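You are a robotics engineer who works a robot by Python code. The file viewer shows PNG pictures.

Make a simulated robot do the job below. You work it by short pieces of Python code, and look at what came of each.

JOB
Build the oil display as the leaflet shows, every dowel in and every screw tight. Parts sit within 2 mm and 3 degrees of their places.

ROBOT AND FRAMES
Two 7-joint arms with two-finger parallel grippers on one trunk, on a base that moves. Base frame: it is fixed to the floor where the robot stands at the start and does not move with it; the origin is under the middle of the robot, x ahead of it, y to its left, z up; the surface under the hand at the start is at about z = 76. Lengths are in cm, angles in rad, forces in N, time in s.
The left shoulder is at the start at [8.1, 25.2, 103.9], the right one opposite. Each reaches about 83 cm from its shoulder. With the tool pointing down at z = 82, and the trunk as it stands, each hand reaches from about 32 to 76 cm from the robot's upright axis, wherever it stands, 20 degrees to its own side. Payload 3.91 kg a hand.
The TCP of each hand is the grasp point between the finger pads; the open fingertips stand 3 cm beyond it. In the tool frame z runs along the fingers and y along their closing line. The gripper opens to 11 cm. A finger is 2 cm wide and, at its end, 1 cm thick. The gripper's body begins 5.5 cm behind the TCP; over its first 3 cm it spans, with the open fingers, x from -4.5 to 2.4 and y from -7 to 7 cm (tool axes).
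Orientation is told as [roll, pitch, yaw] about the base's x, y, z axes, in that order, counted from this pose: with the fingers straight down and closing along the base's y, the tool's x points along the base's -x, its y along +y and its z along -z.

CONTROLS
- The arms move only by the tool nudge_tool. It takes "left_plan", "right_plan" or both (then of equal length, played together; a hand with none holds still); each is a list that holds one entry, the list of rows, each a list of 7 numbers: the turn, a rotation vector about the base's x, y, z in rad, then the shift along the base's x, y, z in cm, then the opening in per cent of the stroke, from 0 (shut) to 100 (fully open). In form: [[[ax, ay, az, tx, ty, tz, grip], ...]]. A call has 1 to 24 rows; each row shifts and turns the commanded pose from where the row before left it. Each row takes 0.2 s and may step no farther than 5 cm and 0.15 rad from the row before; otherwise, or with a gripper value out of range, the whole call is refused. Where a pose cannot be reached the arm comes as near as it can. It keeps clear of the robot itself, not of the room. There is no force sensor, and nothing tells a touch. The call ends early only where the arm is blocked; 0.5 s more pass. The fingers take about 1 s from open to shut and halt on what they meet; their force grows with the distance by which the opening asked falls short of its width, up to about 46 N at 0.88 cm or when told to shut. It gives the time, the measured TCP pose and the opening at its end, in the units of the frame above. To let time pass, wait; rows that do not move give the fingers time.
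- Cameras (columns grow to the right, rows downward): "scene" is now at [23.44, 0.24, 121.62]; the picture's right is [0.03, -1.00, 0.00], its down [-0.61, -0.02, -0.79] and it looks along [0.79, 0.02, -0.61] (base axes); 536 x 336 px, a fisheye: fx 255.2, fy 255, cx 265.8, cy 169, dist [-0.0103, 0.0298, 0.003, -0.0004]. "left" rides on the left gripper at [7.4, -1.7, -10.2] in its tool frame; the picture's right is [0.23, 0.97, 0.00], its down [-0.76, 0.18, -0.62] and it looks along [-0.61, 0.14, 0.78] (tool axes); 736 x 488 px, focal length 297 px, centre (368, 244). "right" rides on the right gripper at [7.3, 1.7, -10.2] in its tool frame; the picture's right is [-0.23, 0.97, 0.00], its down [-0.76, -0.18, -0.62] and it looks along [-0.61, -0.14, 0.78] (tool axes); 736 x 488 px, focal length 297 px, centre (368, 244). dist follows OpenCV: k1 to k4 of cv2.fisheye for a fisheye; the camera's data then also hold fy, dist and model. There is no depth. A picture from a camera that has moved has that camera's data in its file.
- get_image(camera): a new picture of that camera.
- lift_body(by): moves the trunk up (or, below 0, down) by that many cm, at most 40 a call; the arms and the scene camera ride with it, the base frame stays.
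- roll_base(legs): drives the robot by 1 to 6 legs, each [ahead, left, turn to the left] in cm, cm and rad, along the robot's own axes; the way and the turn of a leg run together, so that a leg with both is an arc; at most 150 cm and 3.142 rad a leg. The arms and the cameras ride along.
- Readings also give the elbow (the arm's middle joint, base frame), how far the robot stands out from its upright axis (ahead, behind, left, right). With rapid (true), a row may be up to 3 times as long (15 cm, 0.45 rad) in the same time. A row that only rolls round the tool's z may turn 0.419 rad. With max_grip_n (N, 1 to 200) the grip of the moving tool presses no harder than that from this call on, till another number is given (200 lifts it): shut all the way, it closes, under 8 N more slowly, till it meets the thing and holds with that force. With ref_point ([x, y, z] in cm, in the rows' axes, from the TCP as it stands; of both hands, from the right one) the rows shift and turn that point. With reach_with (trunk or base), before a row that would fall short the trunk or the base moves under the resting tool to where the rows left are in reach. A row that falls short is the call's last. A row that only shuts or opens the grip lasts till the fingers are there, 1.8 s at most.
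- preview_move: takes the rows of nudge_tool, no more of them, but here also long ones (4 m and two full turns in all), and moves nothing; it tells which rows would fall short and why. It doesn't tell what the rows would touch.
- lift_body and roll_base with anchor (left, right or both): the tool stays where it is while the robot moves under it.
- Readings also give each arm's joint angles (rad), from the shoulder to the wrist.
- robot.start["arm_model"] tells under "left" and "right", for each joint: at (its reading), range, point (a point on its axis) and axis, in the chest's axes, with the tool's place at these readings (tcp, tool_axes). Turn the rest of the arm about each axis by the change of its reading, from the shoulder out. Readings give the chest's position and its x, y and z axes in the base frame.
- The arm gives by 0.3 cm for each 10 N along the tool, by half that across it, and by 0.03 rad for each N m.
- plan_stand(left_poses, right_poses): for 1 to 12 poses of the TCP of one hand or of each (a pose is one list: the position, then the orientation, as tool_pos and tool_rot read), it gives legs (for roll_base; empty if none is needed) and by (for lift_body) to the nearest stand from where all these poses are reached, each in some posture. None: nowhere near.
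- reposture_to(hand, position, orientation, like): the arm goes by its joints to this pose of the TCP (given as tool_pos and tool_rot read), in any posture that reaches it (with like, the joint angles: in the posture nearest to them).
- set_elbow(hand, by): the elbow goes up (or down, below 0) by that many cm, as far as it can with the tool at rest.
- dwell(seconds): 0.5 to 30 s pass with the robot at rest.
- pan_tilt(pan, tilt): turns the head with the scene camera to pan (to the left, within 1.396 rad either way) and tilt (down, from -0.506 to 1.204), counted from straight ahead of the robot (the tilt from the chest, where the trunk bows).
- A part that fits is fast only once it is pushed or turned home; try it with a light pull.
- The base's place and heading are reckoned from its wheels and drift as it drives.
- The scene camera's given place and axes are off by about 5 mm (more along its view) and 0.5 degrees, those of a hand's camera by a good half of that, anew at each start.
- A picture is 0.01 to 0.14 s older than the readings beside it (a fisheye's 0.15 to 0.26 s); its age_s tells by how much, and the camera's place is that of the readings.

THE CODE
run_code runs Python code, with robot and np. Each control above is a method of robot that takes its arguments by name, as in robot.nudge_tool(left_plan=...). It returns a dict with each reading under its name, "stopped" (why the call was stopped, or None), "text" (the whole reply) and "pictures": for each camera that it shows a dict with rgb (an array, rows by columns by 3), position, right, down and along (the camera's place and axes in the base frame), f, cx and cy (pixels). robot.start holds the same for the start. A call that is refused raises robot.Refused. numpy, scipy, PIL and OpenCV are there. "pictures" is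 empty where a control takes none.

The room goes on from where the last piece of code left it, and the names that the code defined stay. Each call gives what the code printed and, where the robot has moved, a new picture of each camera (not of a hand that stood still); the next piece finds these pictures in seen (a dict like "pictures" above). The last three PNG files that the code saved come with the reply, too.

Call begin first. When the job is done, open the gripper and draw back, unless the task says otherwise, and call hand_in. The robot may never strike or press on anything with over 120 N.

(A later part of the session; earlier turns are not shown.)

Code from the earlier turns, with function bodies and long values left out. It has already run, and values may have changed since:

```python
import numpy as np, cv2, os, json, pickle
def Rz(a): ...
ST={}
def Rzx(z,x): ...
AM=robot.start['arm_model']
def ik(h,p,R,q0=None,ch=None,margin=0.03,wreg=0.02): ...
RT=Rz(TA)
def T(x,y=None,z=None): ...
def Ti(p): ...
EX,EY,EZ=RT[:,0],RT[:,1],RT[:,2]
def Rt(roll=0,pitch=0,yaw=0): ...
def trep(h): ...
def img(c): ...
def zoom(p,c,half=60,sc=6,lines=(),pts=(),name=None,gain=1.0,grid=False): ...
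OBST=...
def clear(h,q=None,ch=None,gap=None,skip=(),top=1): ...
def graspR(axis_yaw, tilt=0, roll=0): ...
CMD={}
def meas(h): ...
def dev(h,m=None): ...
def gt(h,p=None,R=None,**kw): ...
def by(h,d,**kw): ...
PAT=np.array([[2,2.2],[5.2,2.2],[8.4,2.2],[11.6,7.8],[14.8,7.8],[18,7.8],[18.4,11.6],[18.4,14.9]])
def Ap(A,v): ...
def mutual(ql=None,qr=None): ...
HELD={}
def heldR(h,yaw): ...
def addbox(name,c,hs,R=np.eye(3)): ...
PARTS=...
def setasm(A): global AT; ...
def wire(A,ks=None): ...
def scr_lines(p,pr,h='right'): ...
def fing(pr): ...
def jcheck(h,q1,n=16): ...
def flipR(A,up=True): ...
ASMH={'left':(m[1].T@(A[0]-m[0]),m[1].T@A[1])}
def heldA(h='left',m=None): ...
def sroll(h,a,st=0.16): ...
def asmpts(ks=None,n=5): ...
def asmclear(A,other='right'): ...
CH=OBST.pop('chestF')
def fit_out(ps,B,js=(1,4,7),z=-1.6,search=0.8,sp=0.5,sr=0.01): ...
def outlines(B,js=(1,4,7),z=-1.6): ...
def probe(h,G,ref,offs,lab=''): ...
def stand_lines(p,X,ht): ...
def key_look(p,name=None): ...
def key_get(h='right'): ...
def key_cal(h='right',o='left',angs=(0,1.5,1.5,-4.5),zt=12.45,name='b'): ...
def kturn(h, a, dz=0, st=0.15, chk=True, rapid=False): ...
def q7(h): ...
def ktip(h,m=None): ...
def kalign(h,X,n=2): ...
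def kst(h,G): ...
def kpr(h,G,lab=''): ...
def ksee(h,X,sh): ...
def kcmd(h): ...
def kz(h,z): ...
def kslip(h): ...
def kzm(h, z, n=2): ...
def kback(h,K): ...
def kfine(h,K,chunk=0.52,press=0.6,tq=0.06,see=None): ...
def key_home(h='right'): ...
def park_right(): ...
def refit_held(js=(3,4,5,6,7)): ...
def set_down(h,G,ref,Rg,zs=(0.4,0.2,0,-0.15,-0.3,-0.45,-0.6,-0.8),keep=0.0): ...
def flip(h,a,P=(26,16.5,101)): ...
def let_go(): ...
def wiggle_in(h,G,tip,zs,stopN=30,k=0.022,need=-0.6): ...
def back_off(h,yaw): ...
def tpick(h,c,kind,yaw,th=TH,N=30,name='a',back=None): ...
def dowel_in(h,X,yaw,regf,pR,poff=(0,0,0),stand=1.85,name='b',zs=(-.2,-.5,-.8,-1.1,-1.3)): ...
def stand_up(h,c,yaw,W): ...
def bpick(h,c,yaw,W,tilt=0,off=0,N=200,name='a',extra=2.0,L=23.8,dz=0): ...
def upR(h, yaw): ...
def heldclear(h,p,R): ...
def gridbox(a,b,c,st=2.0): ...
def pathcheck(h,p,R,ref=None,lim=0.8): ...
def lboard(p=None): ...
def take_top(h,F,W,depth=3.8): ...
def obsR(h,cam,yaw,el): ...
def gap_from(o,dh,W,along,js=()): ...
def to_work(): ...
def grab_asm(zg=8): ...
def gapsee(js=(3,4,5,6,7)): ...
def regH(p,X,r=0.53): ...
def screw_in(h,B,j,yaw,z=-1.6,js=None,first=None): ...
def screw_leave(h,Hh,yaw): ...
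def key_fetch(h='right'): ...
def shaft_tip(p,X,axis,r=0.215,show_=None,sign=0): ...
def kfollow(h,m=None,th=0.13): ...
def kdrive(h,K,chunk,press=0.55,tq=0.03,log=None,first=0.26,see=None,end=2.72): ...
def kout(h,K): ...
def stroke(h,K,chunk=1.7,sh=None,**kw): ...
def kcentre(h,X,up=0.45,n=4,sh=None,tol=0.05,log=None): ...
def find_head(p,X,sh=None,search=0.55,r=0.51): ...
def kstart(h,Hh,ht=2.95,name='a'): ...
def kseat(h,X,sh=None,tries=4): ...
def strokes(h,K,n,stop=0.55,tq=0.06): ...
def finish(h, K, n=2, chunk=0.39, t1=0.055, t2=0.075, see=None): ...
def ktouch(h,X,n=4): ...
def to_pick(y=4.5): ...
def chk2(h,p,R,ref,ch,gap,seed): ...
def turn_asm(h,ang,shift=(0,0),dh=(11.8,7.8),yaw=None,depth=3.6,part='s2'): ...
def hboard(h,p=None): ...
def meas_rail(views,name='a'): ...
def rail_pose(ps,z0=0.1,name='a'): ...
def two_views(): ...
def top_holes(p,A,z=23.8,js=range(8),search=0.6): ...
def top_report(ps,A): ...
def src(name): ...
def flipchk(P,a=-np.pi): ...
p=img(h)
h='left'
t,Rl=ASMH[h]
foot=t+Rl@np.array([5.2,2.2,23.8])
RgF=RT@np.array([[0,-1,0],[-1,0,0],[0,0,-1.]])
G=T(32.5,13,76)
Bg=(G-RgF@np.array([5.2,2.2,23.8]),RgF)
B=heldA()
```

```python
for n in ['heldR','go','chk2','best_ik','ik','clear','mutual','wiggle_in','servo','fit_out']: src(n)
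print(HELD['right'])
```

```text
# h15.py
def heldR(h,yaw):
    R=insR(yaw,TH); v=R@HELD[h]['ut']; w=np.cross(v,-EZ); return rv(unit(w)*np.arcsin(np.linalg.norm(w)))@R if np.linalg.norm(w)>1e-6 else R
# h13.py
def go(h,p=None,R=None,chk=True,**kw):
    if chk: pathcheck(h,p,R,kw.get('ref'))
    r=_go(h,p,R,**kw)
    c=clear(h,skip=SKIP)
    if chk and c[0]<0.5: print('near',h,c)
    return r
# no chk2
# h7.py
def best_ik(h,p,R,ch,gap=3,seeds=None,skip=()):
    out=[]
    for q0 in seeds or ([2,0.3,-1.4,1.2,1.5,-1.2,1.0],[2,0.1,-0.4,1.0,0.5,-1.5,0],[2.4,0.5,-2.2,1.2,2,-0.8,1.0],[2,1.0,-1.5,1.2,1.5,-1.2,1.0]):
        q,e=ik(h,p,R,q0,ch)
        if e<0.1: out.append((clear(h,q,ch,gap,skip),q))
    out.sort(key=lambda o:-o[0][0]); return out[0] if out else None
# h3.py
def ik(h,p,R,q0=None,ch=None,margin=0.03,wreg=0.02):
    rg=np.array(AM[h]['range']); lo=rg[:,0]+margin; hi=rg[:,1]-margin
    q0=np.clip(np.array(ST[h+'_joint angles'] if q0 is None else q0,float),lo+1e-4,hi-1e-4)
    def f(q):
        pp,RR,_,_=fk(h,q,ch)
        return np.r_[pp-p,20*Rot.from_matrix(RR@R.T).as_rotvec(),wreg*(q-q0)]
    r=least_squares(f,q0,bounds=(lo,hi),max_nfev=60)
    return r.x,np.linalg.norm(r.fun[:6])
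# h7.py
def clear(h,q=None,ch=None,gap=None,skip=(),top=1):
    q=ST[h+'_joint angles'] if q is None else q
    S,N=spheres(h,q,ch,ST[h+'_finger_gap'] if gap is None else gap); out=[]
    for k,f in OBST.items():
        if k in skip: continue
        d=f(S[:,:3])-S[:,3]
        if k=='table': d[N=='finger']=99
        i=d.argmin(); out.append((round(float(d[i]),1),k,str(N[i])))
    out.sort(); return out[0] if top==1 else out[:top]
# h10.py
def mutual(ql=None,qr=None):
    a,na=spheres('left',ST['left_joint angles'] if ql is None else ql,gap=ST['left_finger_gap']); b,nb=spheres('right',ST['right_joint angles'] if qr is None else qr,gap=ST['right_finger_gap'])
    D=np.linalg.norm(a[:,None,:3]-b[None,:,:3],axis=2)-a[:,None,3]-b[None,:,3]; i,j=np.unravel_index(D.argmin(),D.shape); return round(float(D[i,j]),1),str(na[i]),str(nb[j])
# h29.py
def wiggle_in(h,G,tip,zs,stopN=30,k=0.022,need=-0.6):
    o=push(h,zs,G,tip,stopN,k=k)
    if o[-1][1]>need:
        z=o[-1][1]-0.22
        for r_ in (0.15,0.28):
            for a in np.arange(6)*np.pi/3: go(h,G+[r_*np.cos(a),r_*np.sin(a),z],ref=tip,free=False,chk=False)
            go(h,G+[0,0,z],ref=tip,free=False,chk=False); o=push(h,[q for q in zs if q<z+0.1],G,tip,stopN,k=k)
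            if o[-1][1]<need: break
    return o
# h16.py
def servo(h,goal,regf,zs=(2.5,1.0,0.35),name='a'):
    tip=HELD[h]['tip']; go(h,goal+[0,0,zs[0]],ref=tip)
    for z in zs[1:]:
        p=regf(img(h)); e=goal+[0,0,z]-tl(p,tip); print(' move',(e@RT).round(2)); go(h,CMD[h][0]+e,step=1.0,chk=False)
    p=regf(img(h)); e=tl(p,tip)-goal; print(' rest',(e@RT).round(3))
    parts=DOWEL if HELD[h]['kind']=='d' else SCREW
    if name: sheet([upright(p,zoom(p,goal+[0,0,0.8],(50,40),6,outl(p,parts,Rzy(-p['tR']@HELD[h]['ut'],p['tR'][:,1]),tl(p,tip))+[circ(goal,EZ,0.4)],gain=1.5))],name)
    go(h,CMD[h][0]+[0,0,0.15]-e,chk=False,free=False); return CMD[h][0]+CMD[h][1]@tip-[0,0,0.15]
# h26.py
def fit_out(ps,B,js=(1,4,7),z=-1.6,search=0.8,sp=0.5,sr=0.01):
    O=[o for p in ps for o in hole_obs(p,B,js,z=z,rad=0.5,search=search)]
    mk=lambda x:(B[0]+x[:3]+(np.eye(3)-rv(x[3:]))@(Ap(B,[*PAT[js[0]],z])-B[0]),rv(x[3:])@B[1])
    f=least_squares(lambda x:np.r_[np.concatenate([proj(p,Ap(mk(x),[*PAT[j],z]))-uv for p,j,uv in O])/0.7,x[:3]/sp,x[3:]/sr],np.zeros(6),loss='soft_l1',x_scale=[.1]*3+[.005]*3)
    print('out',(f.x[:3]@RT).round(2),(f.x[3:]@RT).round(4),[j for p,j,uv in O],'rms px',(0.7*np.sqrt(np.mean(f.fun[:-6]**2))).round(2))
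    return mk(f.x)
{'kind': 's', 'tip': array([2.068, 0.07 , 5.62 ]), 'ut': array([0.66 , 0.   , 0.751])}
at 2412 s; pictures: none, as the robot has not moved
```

```python
h='right'; B=heldA(); Hh=Ap(B,[*PAT[7],-1.6]); tip=HELD[h]['tip']
for yaw in (0.9,1.2,1.4,1.57,1.8):
    R=heldR(h,yaw); q=None; row=[]
    for z in (8,3,-2.6):
        P=Hh+[0,0,z]-R@tip; q,e=ik(h,P,R,q); row.append((round(e,2),clear(h,q,skip=PARTS),mutual(qr=q)[0]))
    print(yaw,q.round(2),row)
for z in (16,12.5):
    for yaw in (0,1.57):
        q,e=ik(h,Hh+[0,0,z],graspR(yaw),[2.1,0.8,-1.2,2.2,1.6,-1.7,0.5]); print('key',z,yaw,round(e,2),q.round(2),clear(h,q,gap=9.8))
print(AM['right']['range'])
for n in ['kstart','kdrive','stroke','strokes','finish','kout']: src(n)
```

```text
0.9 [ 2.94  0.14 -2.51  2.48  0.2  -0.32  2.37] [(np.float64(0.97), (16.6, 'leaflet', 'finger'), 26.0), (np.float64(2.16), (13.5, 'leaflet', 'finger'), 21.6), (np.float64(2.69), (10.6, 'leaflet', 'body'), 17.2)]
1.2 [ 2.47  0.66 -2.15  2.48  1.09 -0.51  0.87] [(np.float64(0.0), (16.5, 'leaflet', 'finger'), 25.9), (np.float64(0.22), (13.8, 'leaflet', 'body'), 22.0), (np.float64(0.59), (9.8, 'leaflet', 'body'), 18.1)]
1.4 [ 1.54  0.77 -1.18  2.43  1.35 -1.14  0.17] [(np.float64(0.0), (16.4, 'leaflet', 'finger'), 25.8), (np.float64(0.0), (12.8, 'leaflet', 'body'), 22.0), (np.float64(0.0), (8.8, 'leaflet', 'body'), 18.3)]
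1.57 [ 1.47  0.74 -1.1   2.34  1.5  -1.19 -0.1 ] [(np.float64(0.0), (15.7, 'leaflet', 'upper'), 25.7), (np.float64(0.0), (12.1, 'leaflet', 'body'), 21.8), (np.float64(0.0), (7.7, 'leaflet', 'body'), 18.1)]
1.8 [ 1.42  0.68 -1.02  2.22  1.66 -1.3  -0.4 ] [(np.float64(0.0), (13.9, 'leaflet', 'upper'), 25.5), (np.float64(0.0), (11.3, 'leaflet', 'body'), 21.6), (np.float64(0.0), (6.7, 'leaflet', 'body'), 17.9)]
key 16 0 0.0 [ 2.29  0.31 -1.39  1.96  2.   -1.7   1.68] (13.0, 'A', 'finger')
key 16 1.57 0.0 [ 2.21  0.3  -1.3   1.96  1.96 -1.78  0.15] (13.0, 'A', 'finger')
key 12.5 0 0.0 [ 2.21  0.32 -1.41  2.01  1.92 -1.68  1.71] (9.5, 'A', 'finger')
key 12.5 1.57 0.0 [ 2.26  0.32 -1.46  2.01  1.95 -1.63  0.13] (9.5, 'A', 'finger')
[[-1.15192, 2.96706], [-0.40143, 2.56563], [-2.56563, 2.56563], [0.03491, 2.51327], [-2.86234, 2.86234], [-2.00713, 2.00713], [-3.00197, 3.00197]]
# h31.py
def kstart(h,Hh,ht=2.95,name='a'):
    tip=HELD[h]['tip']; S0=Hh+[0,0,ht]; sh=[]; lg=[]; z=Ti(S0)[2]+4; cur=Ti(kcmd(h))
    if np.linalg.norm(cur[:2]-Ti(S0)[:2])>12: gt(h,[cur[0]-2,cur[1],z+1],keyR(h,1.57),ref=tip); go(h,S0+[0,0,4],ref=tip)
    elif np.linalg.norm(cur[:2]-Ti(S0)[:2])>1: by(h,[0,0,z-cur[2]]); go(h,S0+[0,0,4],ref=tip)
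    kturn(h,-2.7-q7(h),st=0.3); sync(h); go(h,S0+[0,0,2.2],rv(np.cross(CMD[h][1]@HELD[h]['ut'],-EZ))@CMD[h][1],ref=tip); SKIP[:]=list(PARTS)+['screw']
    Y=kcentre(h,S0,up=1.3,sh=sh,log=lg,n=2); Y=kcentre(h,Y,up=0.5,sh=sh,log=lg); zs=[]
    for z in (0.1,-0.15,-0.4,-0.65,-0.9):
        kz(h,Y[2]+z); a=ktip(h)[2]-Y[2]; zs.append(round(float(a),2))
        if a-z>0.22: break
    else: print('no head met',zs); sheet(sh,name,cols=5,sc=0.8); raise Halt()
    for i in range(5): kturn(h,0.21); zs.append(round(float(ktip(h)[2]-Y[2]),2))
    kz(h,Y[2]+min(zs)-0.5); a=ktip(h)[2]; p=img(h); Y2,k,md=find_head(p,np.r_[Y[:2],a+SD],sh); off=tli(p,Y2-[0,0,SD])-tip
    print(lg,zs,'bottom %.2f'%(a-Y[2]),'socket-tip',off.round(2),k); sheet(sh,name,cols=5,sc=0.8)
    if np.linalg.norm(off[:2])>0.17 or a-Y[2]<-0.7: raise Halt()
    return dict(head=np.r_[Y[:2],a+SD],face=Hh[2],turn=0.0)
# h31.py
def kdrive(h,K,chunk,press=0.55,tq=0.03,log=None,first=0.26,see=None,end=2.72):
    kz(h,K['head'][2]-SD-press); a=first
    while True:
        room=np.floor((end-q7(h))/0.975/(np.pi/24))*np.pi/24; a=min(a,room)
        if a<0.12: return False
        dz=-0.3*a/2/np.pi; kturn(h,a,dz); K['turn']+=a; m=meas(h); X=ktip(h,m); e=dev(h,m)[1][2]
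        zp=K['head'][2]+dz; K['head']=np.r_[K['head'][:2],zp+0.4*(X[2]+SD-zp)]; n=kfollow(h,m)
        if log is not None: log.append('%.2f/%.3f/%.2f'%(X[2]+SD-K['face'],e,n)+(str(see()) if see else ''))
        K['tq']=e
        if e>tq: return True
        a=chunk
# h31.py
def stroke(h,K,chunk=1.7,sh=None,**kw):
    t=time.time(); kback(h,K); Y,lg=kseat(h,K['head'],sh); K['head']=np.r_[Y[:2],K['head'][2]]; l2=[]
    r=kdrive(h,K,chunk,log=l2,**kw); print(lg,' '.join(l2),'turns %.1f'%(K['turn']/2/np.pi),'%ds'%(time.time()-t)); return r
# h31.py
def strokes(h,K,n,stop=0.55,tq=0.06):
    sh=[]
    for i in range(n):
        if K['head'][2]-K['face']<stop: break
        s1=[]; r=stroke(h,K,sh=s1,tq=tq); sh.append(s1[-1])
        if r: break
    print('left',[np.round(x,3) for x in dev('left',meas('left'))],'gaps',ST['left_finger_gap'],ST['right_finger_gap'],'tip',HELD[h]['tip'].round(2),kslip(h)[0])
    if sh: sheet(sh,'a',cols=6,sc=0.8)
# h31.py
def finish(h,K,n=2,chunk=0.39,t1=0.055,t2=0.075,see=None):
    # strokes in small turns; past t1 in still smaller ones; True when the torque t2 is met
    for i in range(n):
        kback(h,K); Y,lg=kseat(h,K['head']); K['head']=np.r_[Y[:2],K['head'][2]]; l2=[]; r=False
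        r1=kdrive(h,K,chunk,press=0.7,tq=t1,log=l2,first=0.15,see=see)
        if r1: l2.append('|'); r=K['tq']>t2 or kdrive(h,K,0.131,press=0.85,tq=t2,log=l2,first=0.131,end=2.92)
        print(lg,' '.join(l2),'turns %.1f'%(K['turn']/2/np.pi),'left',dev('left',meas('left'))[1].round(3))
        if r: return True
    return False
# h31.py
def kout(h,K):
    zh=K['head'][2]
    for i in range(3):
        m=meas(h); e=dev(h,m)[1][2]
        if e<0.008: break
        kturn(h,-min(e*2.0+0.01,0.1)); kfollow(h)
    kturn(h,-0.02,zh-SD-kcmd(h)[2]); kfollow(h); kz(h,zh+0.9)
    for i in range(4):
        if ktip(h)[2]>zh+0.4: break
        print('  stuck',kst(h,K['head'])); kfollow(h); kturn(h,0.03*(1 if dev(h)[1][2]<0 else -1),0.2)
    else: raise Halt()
at 2412 s; pictures: none, as the robot has not moved
```

```python
h='right'; B=heldA(); setasm(B)
Hh,B2,G,o=screw_in('right',B,7,1.5,js=[7],first=[(T(23,-8,117),Rt(0,-0.2,0.6))]); print(o); trep(h)
```

```text
out [ 0.11  0.03 -0.26] [0. 0. 0.] [7, 7, 7, 7] rms px 0.91
[ 20.067  -0.449 101.342]
 move [-0.03  0.02 -0.72]
 move [ 0.03 -0.02 -0.38]
 rest [-0.022  0.055  0.488]
  cmd -0.20 at -0.09  4 N [-0.07  0.04];  cmd -0.55 at -0.48  3 N [-0.03 -0.05];  cmd -0.90 at -0.79  5 N [-0.05 -0.05];  cmd -1.30 at -1.28  1 N [-0.07 -0.03];  cmd -1.70 at -1.64  2 N [ 0.01 -0.12];  cmd -2.00 at -1.76  10 N [-0.07 -0.02];
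[(-0.2, np.float64(-0.0915532495333764), np.float64(4.9293977484828915)), (-0.55, np.float64(-0.4837583253235209), np.float64(3.010985212567233)), (-0.9, np.float64(-0.7851005911666675), np.float64(5.222700401515113)), (-1.3, np.float64(-1.2777657029194103), np.float64(1.0106498672995352)), (-1.7, np.float64(-1.6429128533094257), np.float64(2.5948703041170114)), (-2.0, np.float64(-1.7604385273089775), np.float64(10.88915784959193))]
right T [ 19.939  -2.615 105.11 ] [-0.003 -0.722  1.503] gap 0.52 q [1.567, 0.771, -1.171, 2.377, 1.47, -1.133, 0.023] elb [ 14.457 -44.663 111.03 ] t 2422.5
at 2423 s; pictures: scene, right, left, b.png
```

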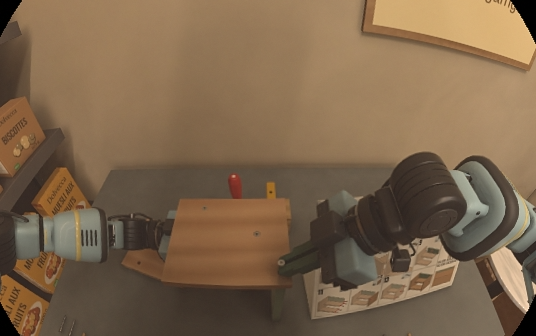

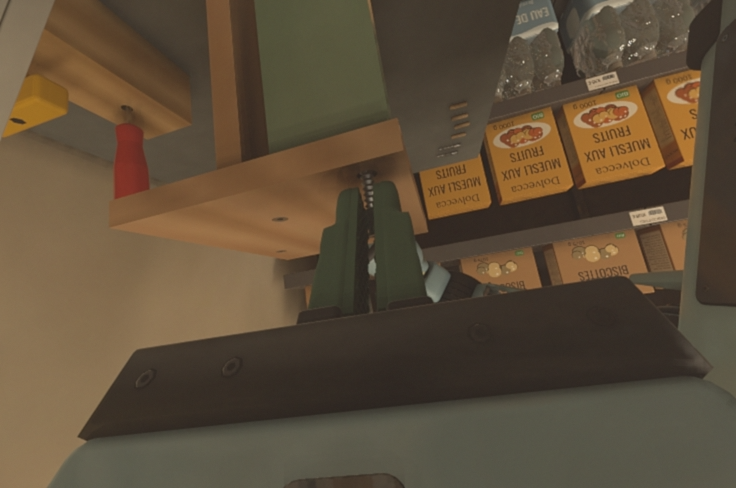

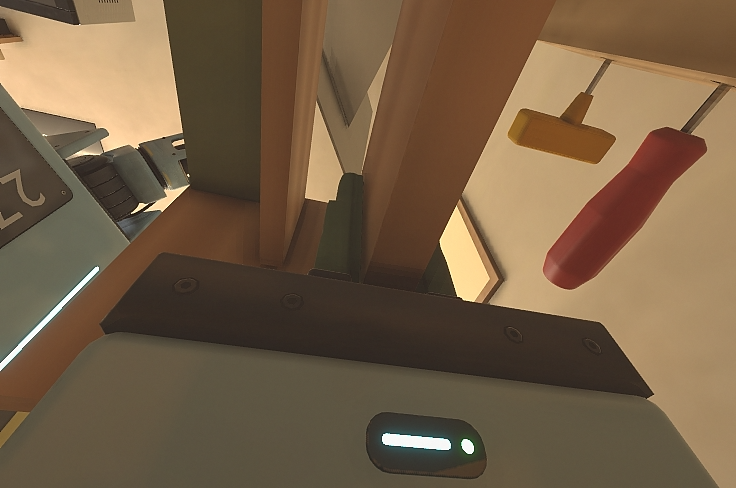

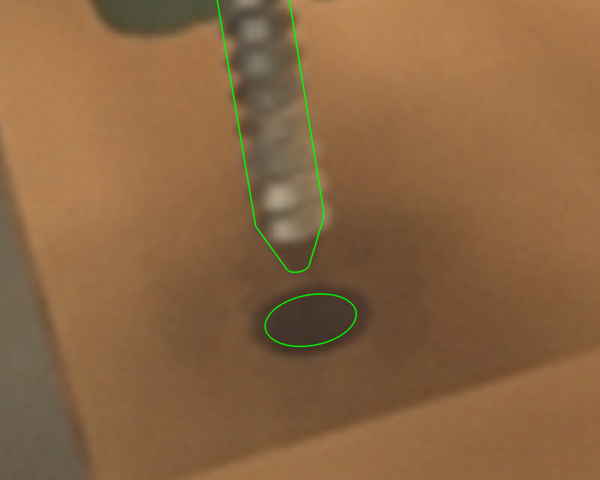

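```python
h='right'; screw_leave(h,Hh,1.5); print(Ti(Hh)); addbox('screw',Ti(Hh)+[0,0,1.7],[0.6,0.6,1.8]); src('addbox'); src('key_cal'); src('key_get'); src('key_home')
```

```text
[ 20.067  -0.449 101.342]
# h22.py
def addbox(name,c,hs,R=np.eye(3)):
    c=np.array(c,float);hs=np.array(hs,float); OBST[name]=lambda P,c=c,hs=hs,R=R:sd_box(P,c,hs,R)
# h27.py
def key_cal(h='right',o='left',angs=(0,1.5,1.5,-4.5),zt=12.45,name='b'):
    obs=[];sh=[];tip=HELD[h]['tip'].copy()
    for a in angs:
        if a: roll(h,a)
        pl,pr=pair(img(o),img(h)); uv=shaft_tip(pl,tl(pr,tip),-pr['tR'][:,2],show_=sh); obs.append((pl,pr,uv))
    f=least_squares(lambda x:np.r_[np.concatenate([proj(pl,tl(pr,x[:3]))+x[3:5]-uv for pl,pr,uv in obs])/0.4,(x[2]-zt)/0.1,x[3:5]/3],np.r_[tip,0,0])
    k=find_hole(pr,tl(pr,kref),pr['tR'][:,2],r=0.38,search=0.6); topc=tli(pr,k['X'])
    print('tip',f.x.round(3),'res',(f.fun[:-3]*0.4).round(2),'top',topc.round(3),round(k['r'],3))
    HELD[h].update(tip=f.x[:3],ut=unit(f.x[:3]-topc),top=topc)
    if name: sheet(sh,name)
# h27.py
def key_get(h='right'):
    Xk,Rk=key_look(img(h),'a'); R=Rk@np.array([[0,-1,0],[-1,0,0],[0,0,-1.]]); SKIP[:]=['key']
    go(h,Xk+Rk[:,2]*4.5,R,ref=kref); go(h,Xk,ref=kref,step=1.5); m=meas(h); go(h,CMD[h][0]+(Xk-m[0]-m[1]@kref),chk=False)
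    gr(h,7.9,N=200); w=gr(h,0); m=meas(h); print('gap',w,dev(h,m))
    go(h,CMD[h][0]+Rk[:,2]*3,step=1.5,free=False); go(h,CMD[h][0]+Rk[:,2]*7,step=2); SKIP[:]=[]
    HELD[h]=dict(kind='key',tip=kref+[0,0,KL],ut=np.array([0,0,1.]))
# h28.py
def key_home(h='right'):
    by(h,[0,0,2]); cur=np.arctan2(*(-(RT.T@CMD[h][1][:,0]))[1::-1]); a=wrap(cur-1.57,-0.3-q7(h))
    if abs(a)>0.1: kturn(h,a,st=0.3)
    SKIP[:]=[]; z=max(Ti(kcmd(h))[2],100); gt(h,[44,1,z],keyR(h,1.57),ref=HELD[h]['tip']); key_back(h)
at 2426 s; pictures: scene, right, left, a.png
```

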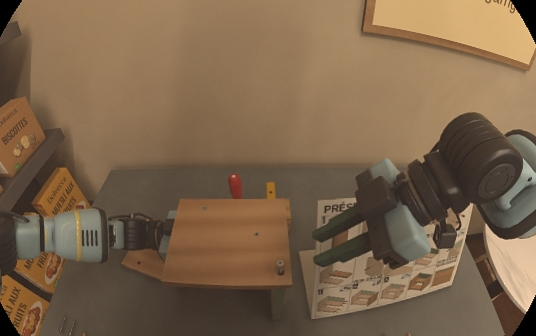

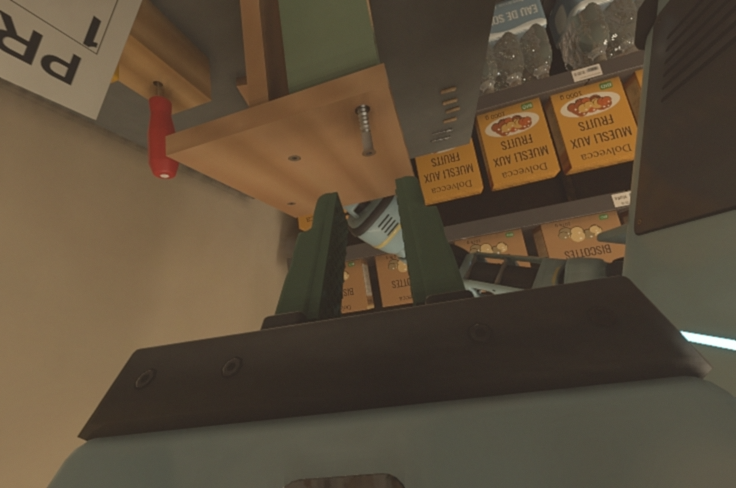

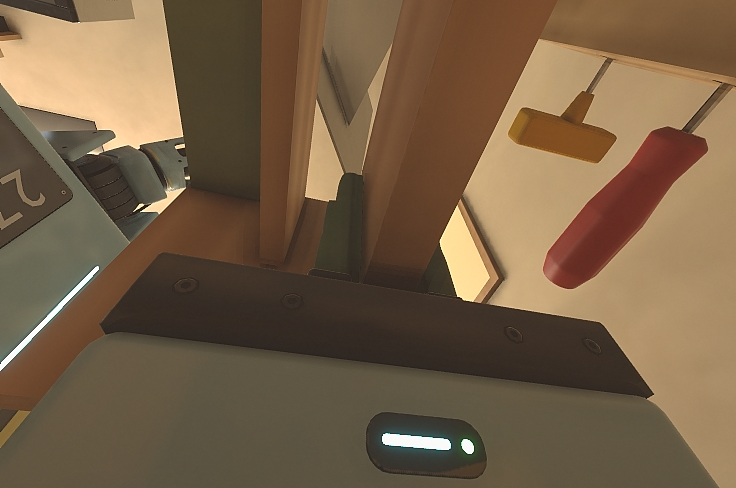

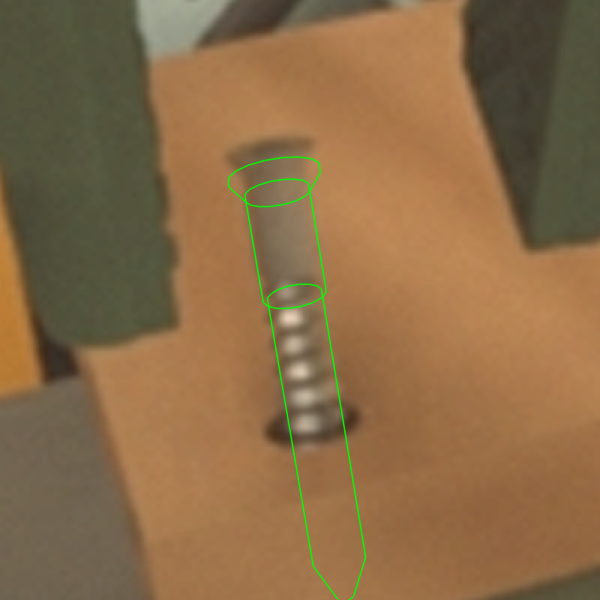

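```python
h='right'; by(h,[0,0,3]); key_fetch(); trep(h)
```

```text
creep [ 47.3   0.3 104. ] [(6.0, 'A', 'finger'), (10.0, 'red', 'finger')] q [ 1.98 -0.03 -1.51  0.79  1.56 -1.65 -0.76]
creep [47.3  0.3 96.5] [(3.8, 'key', 'finger'), (5.3, 'A', 'body')] q [ 1.86 -0.03 -1.56  0.79  1.51 -1.53 -0.77]
hole [47.16  0.01 83.05] 0.54 0.28 top [47.23  0.11 89.66] 0.39 0.68 axis [0. 0. 1.] fit [-0.019 -0.14   0.124  0.061  0.     0.     0.002] [323]
gap 7.53 (array([-0.055,  0.05 , -0.109]), array([-0.003, -0.002,  0.003]))
tip [ 0.044  0.131 12.451 -0.563 -1.221] res [ 0.4   0.16 -0.91  0.56  0.63 -0.93  0.09 -0.34 -0.38  0.54  0.18  0.03] top [ 0.13   0.049 -0.5  ] 0.398
right T [ 43.943   0.467 102.14 ] [-0.002  0.002  1.575] gap 7.53 q [1.948, 0.07, -1.536, 1.049, 1.564, -1.611, -0.614] elb [ 24.137 -22.918 119.74 ] t 2454.7
at 2455 s; pictures: scene, right, left, a.png, b.png
```

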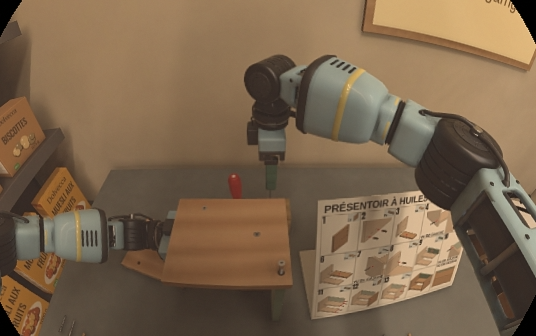

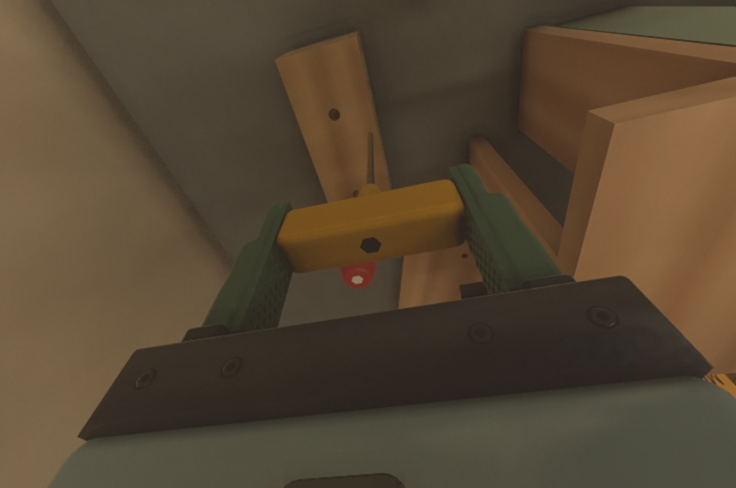

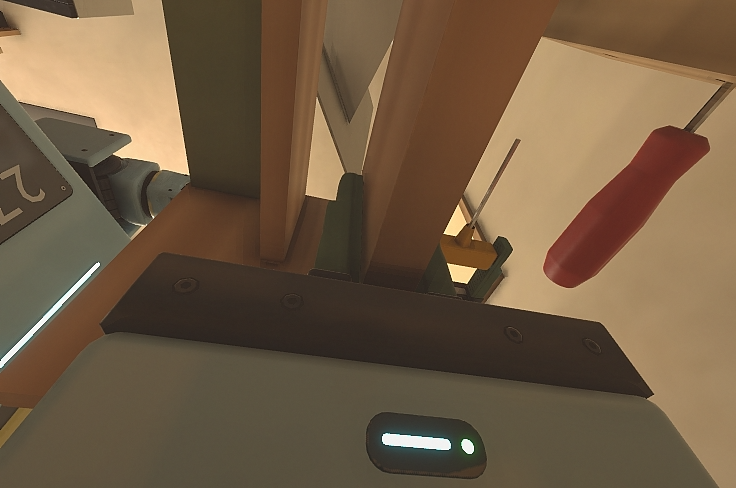

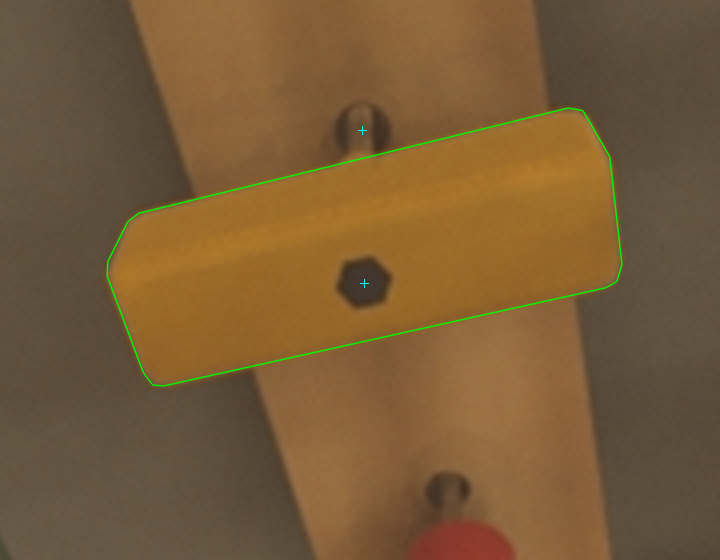

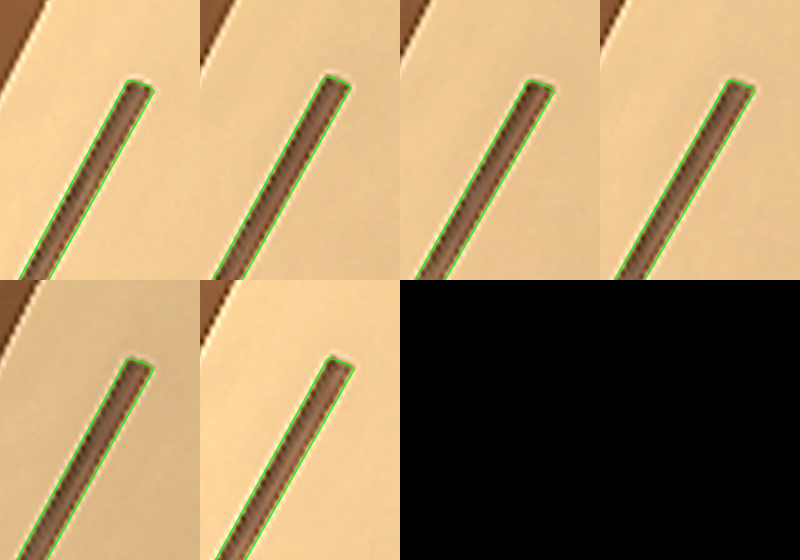

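```python
h='right'; K=kstart(h,Hh,ht=3.2); lg=[]; r=kdrive(h,K,1.2,log=lg); print(r,lg); trep(h)
```

```text
['0.09(58)', '0.06(62)', '0.04(55)', '0.04(52)', '0.03(47)'] [0.07, 0.05, 0.05, -0.2, -0.23, -0.16, -0.2, -0.25] bottom -0.23 socket-tip [0.04 0.02 0.  ] 63
False ['3.21/0.008/0.13', '3.15/0.014/0.12', '3.20/0.013/0.13', '3.13/0.014/0.06', '3.07/0.016/0.10']
right T [ 20.008  -0.54  116.57 ] [-0.001  0.009 -1.21 ] gap 7.53 q [2.724, 0.297, -1.855, 1.97, 2.283, -1.299, 2.651] elb [ 13.883 -30.533 141.68 ] t 2478.6
at 2479 s; pictures: scene, right, left, a.png
```

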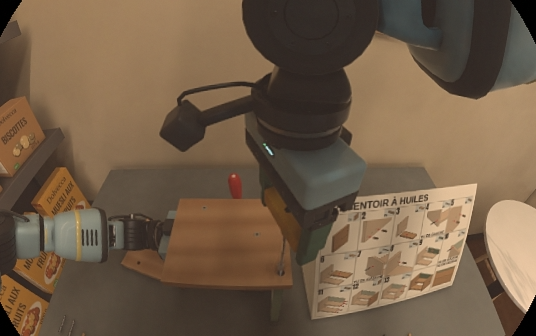

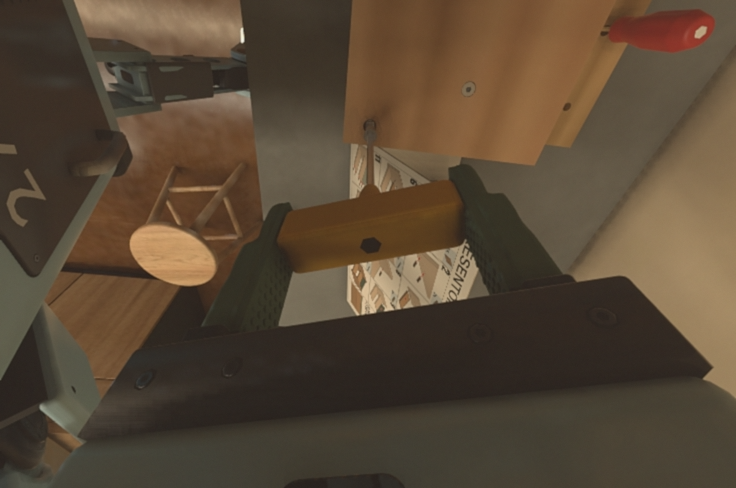

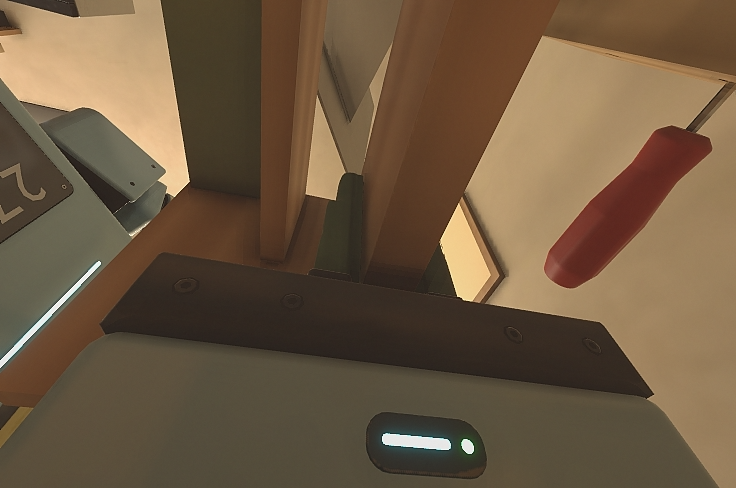

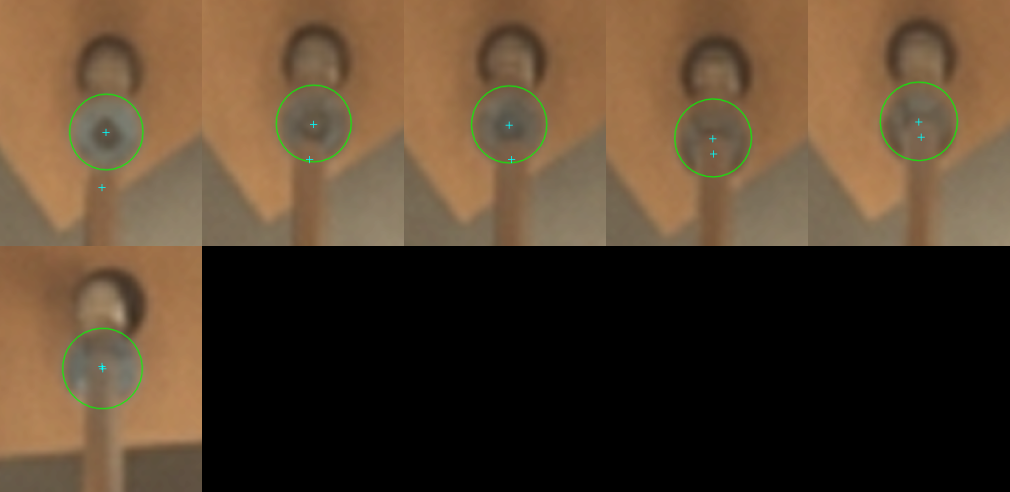

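```python
h='right'; strokes(h,K,4,stop=0.3)
```

```text
['0.21(56)', '0.05(61)', 'z-0.17', 'o0.06,0.02'] 3.09/0.015/0.06 2.93/0.012/0.21 2.84/0.011/0.04 2.81/0.012/0.07 turns 1.6 72s
['0.13(51)', '0.04(53)', 'z-0.23', 'o0.05,0.01'] 2.85/0.009/0.09 2.73/0.009/0.16 2.65/0.015/0.08 2.54/0.009/0.13 turns 2.4 70s
['0.21(54)', '0.13(52)', '0.05(53)', 'z-0.23', 'o0.01,0.02'] 2.53/0.015/0.24 2.42/0.016/0.13 2.36/0.018/0.11 2.34/0.018/0.17 turns 3.2 68s
['0.24(53)', '0.07(51)', '0.08(49)', '0.08(49)', 'z-0.30', 'o0.02,0.01'] 2.23/0.023/0.08 2.27/0.021/0.14 2.18/0.024/0.17 2.06/0.019/0.18 turns 4.1 82s
left [array([-0.07 , -0.096,  0.382]), array([-0.024,  0.005, -0.001])] gaps 1.59 7.53 tip [ 0.09  0.15 12.45] [-0.01  0.   -0.  ]
at 2557 s; pictures: scene, right, a.png
```

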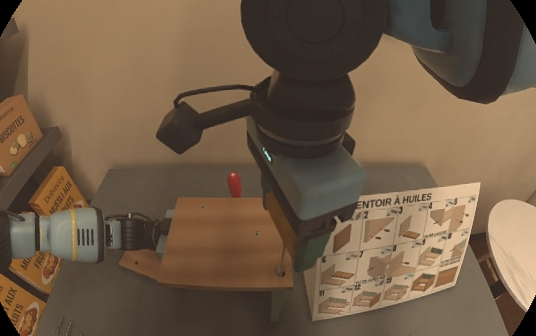

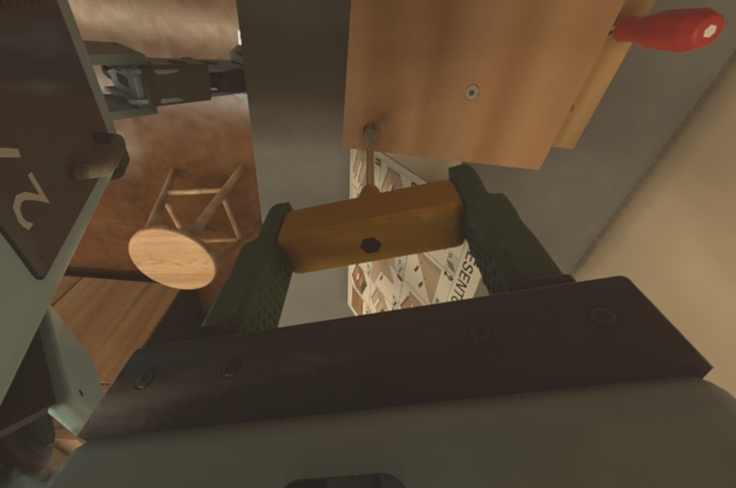

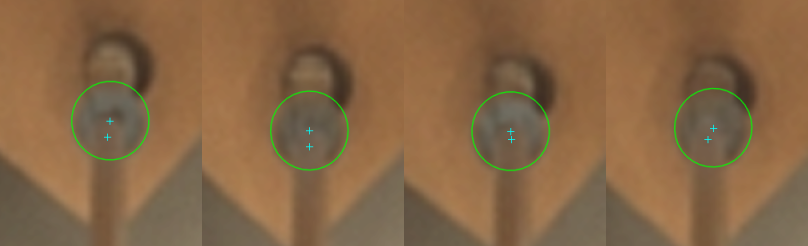

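```python
src('dev'); src('meas'); src('sync'); src('relax')
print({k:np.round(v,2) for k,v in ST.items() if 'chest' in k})
Bn=heldA(); print(Ti(Bn[0]),(RT.T@Bn[1]).round(3)); print(Ti(B[0]),(RT.T@B[1]).round(3)); print(Ti(CMD['left'][0]),Ti(meas('left')[0]))
p=img('left'); zoom(p,[368,160],(260,160),1.8,wire(heldA(),['A','s2','rail']),gain=1.2,name='b')
```

```text
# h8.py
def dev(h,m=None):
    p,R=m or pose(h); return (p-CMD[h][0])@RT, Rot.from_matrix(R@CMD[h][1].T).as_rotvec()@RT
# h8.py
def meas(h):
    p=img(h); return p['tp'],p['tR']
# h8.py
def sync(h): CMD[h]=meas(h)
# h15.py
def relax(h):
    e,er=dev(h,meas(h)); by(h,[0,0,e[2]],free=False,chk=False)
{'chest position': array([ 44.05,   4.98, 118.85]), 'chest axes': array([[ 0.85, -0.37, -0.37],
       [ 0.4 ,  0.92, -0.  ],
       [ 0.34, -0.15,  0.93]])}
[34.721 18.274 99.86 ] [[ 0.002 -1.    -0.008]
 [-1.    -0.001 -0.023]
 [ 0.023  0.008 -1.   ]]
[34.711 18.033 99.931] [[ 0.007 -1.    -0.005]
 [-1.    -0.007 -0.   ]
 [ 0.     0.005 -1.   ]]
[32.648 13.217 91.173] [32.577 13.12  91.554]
at 2557 s; pictures: b.png
```

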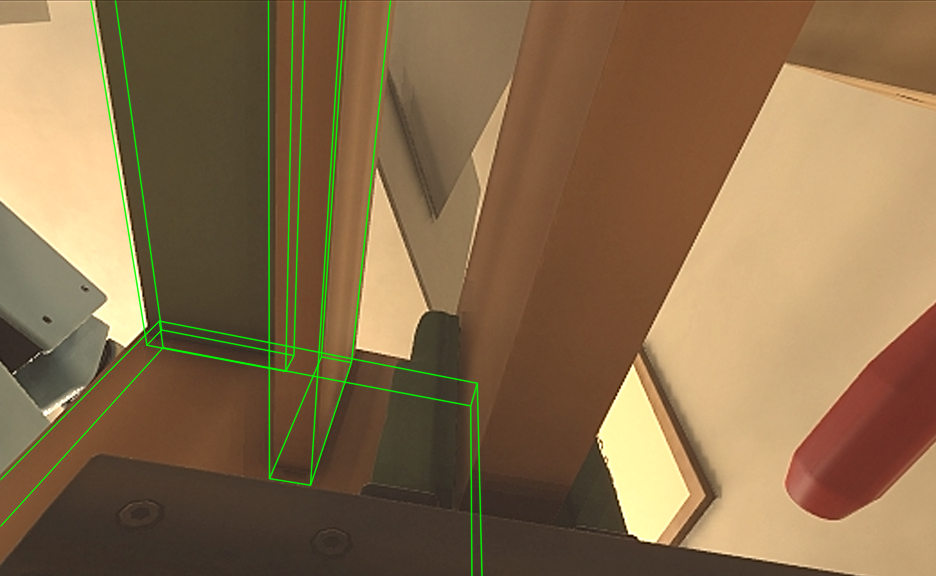

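```python
h='right'
for i in range(3):
    strokes(h,K,1,stop=0.3); print(np.round(ST['chest position'],2))
```

```text
['0.22(53)', '0.10(50)', '0.01(50)', 'z-0.30', 'o-0.02,-0.00'] 2.02/0.021/0.28 1.95/0.022/0.11 1.84/0.022/0.17 1.78/0.023/0.08 turns 4.9 80s
left [array([-0.036, -0.14 ,  0.368]), array([-0.025,  0.006, -0.004])] gaps 1.59 7.53 tip [ 0.08  0.15 12.45] [-0.01 -0.    0.  ]
[ 43.74   5.18 119.69]
['0.27(47)', '0.03(49)', 'z-0.25', 'o-0.01,-0.01'] 1.78/0.027/0.29 1.68/0.025/0.05 1.61/0.021/0.13 1.45/0.027/0.08 turns 5.8 66s
left [array([-0.094, -0.097,  0.332]), array([-0.027,  0.006, -0.013])] gaps 1.59 7.53 tip [ 0.08  0.15 12.45] [-0.01 -0.   -0.  ]
[ 43.86   4.98 119.63]
['0.34(51)', '0.14(49)', '0.08(47)', '0.12(44)', 'z-0.33', 'o0.02,0.06'] 1.58/0.030/0.20 1.42/0.033/0.16 1.37/0.027/0.34 1.24/0.025/0.24 turns 6.6 80s
left [array([-0.069, -0.078,  0.396]), array([-0.028,  0.003, -0.02 ])] gaps 1.59 7.53 tip [ 0.08  0.16 12.45] [-0.01  0.   -0.  ]
[ 43.92   5.1  119.64]
at 2615 s; pictures: scene, right, left, a.png
```

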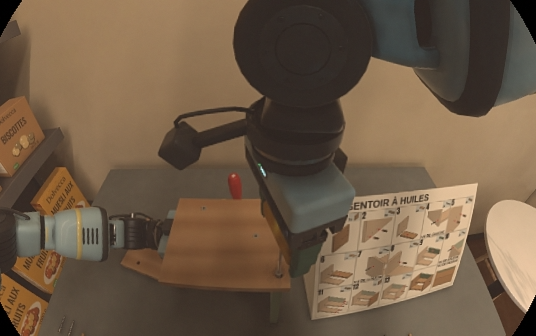

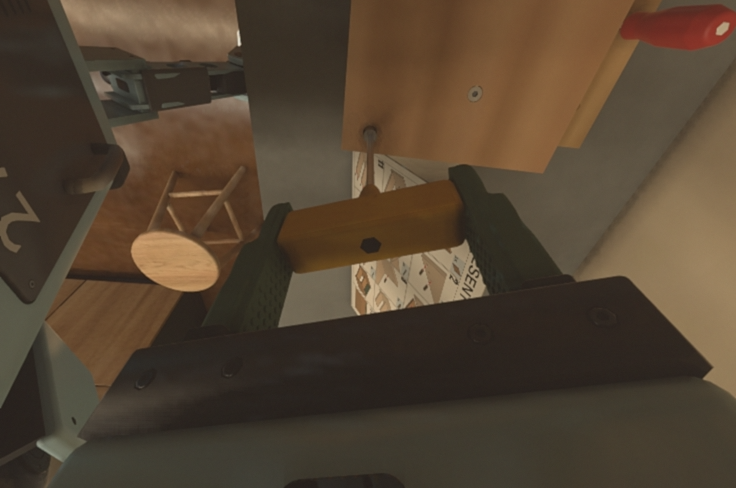

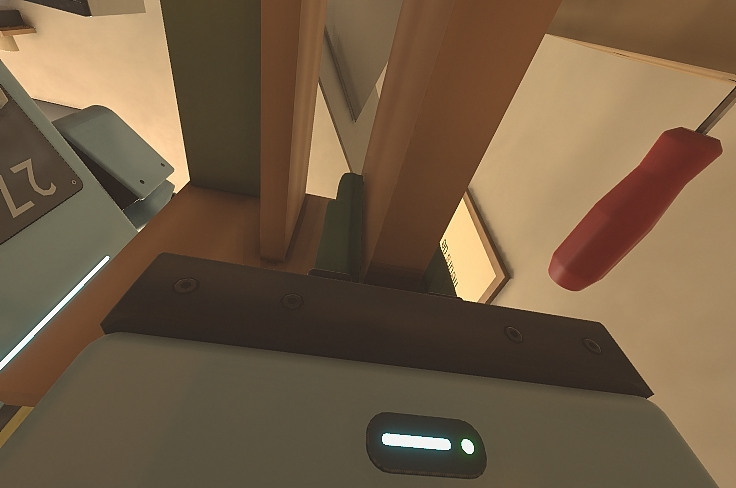

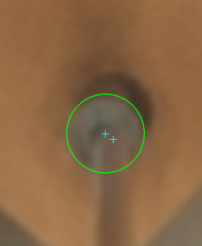

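```python
h='right'
for i in range(3):
    strokes(h,K,1,stop=0.3); print(np.round(ST['chest position'],2),Ti(K['head']))
```

```text
['0.69(50)', '0.08(50)', '0.09(49)', '0.05(47)', 'z-0.22', 'o-0.00,-0.00'] 1.28/0.032/0.14 1.20/0.027/0.29 1.08/0.028/0.11 1.01/0.035/0.16 turns 7.5 71s
left [array([-0.025, -0.034,  0.372]), array([-0.028,  0.004, -0.01 ])] gaps 1.59 7.53 tip [ 0.08  0.16 12.45] [-0.01  0.   -0.  ]
[ 43.88   5.12 119.91] [ 20.025  -0.38  102.357]
['0.33(49)', '0.15(49)', '0.06(47)', 'z-0.29', 'o-0.00,-0.01'] 0.96/0.032/0.16 0.99/0.034/0.47 0.89/0.031/0.08 0.81/0.033/0.09 turns 8.3 67s
left [array([-0.078, -0.043,  0.449]), array([-0.029,  0.006, -0.02 ])] gaps 1.59 7.53 tip [ 0.08  0.16 12.45] [-0.01 -0.   -0.  ]
[ 43.75   5.02 119.75] [ 20.097  -0.343 102.143]
['0.39(48)', '0.12(49)', '0.01(48)', 'z-0.28', 'o0.04,0.01'] 0.73/0.037/0.20 0.66/0.034/0.23 0.61/0.040/0.06 0.47/0.040/0.30 turns 9.2 63s
left [array([-0.136, -0.078,  0.443]), array([-0.031,  0.005, -0.015])] gaps 1.59 7.53 tip [ 0.09  0.16 12.45] [-0.01 -0.   -0.  ]
[ 44.13   4.97 119.2 ] [ 20.051  -0.392 101.842]
at 2674 s; pictures: scene, right, left, a.png
```

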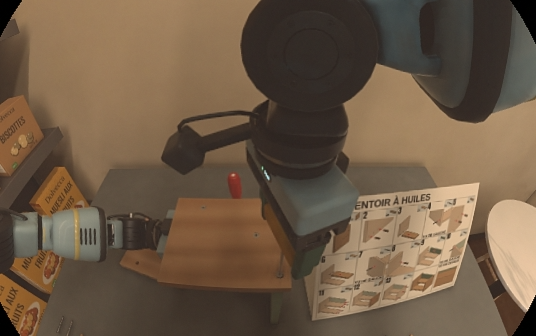

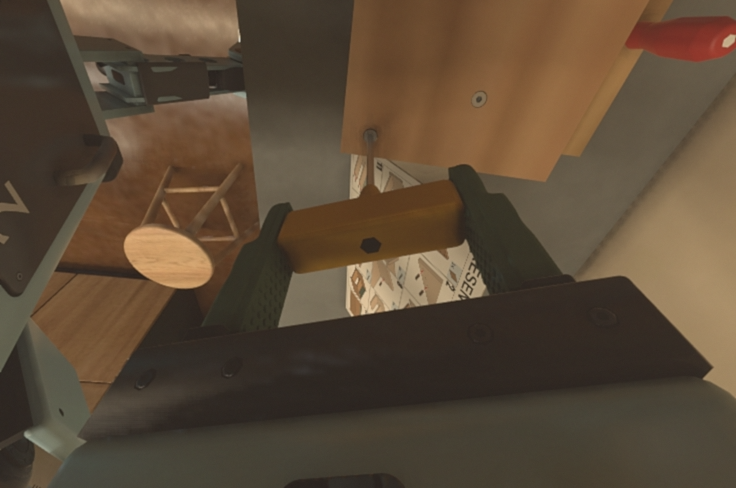

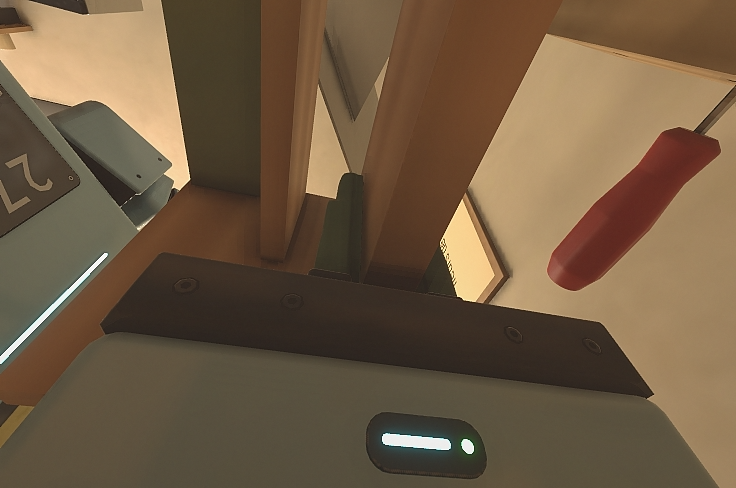

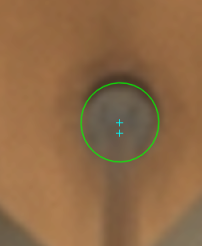

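```python
h='right'
strokes(h,K,1,stop=0.3); r=finish(h,K,2); print(r)
```

```text
['0.43(48)', '0.04(51)', 'z-0.21', 'o-0.02,0.01'] 0.60/0.042/0.21 0.50/0.040/0.22 0.41/0.039/0.15 0.27/0.040/0.10 0.29/0.039/0.16 turns 10.0 73s
left [array([-0.063, -0.236,  0.385]), array([-0.03 ,  0.005, -0.013])] gaps 1.59 7.53 tip [ 0.09  0.17 12.45] [-0.01  0.    0.  ]
['0.45(52)', '0.07(53)', '0.06(53)', 'z-0.28', 'o-0.01,-0.01'] 0.35/0.040/0.25 0.30/0.037/0.08 0.28/0.046/0.02 0.29/0.044/0.15 0.21/0.043/0.12 0.15/0.042/0.13 0.15/0.042/0.04 0.14/0.046/0.04 0.14/0.080/0.19 | turns 10.5 left [-0.03   0.001 -0.025]
True
at 2714 s; pictures: scene, right, left, a.png
```

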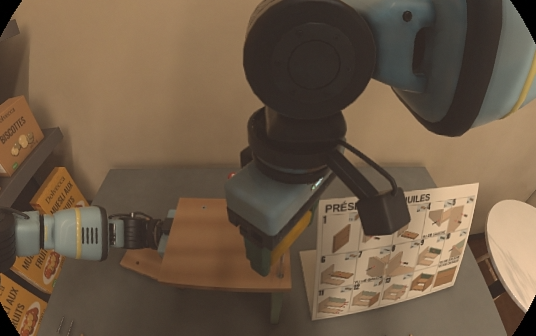

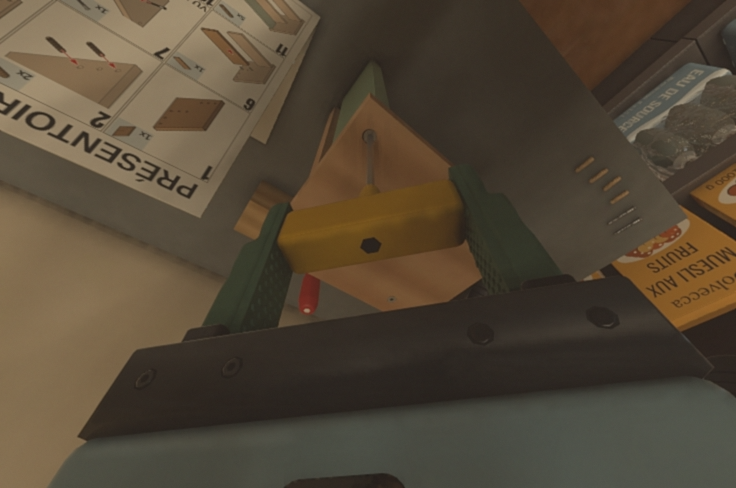

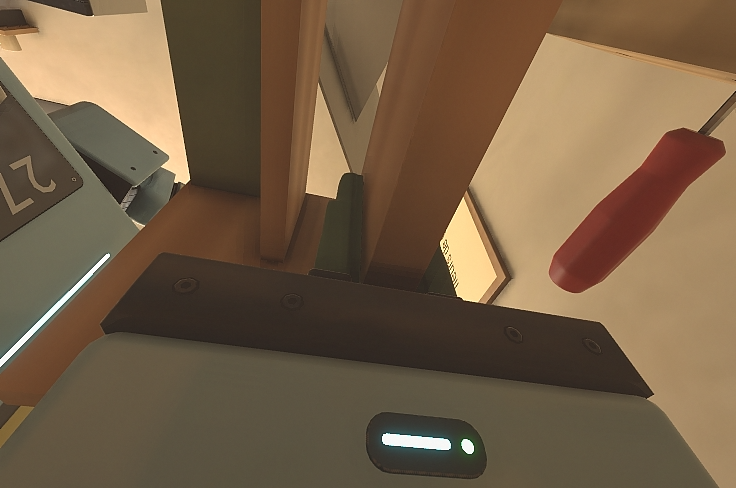

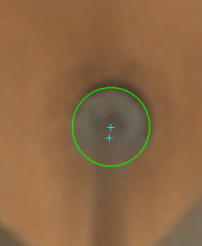

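```python
h='right'; kout(h,K); by(h,[0,0,2]); p=img(h); zoom(p,K['head'],40,8,gain=1.6,name='c'); OBST.pop('screw'); print(dev('left',meas('left')))
key_home(); trep(h)
```

```text
(array([-0.081, -0.075,  0.414]), array([-0.027,  0.007, -0.003]))
hole [47.136 -0.001 83.05 ] 0.52 0.44
  cmd -1.00 at -0.97  0 N [-0.02 -0.09];  cmd -3.00 at -3.00  0 N [-0.05 -0.01];  cmd -5.00 at -4.99  0 N [ 0.02 -0.13];  cmd -6.00 at -6.06  -2 N [ 0.02 -0.09];  cmd -6.40 at -6.28  3 N [ 0.05 -0.08];
right T [ 47.126   0.338 101.14 ] [-0.004  0.007  1.572] gap 9.84 q [2.056, -0.021, -1.758, 0.831, 1.772, -1.508, -0.757] elb [ 23.937 -19.698 121.6  ] t 2730.8
at 2731 s; pictures: scene, right, left, c.png
```

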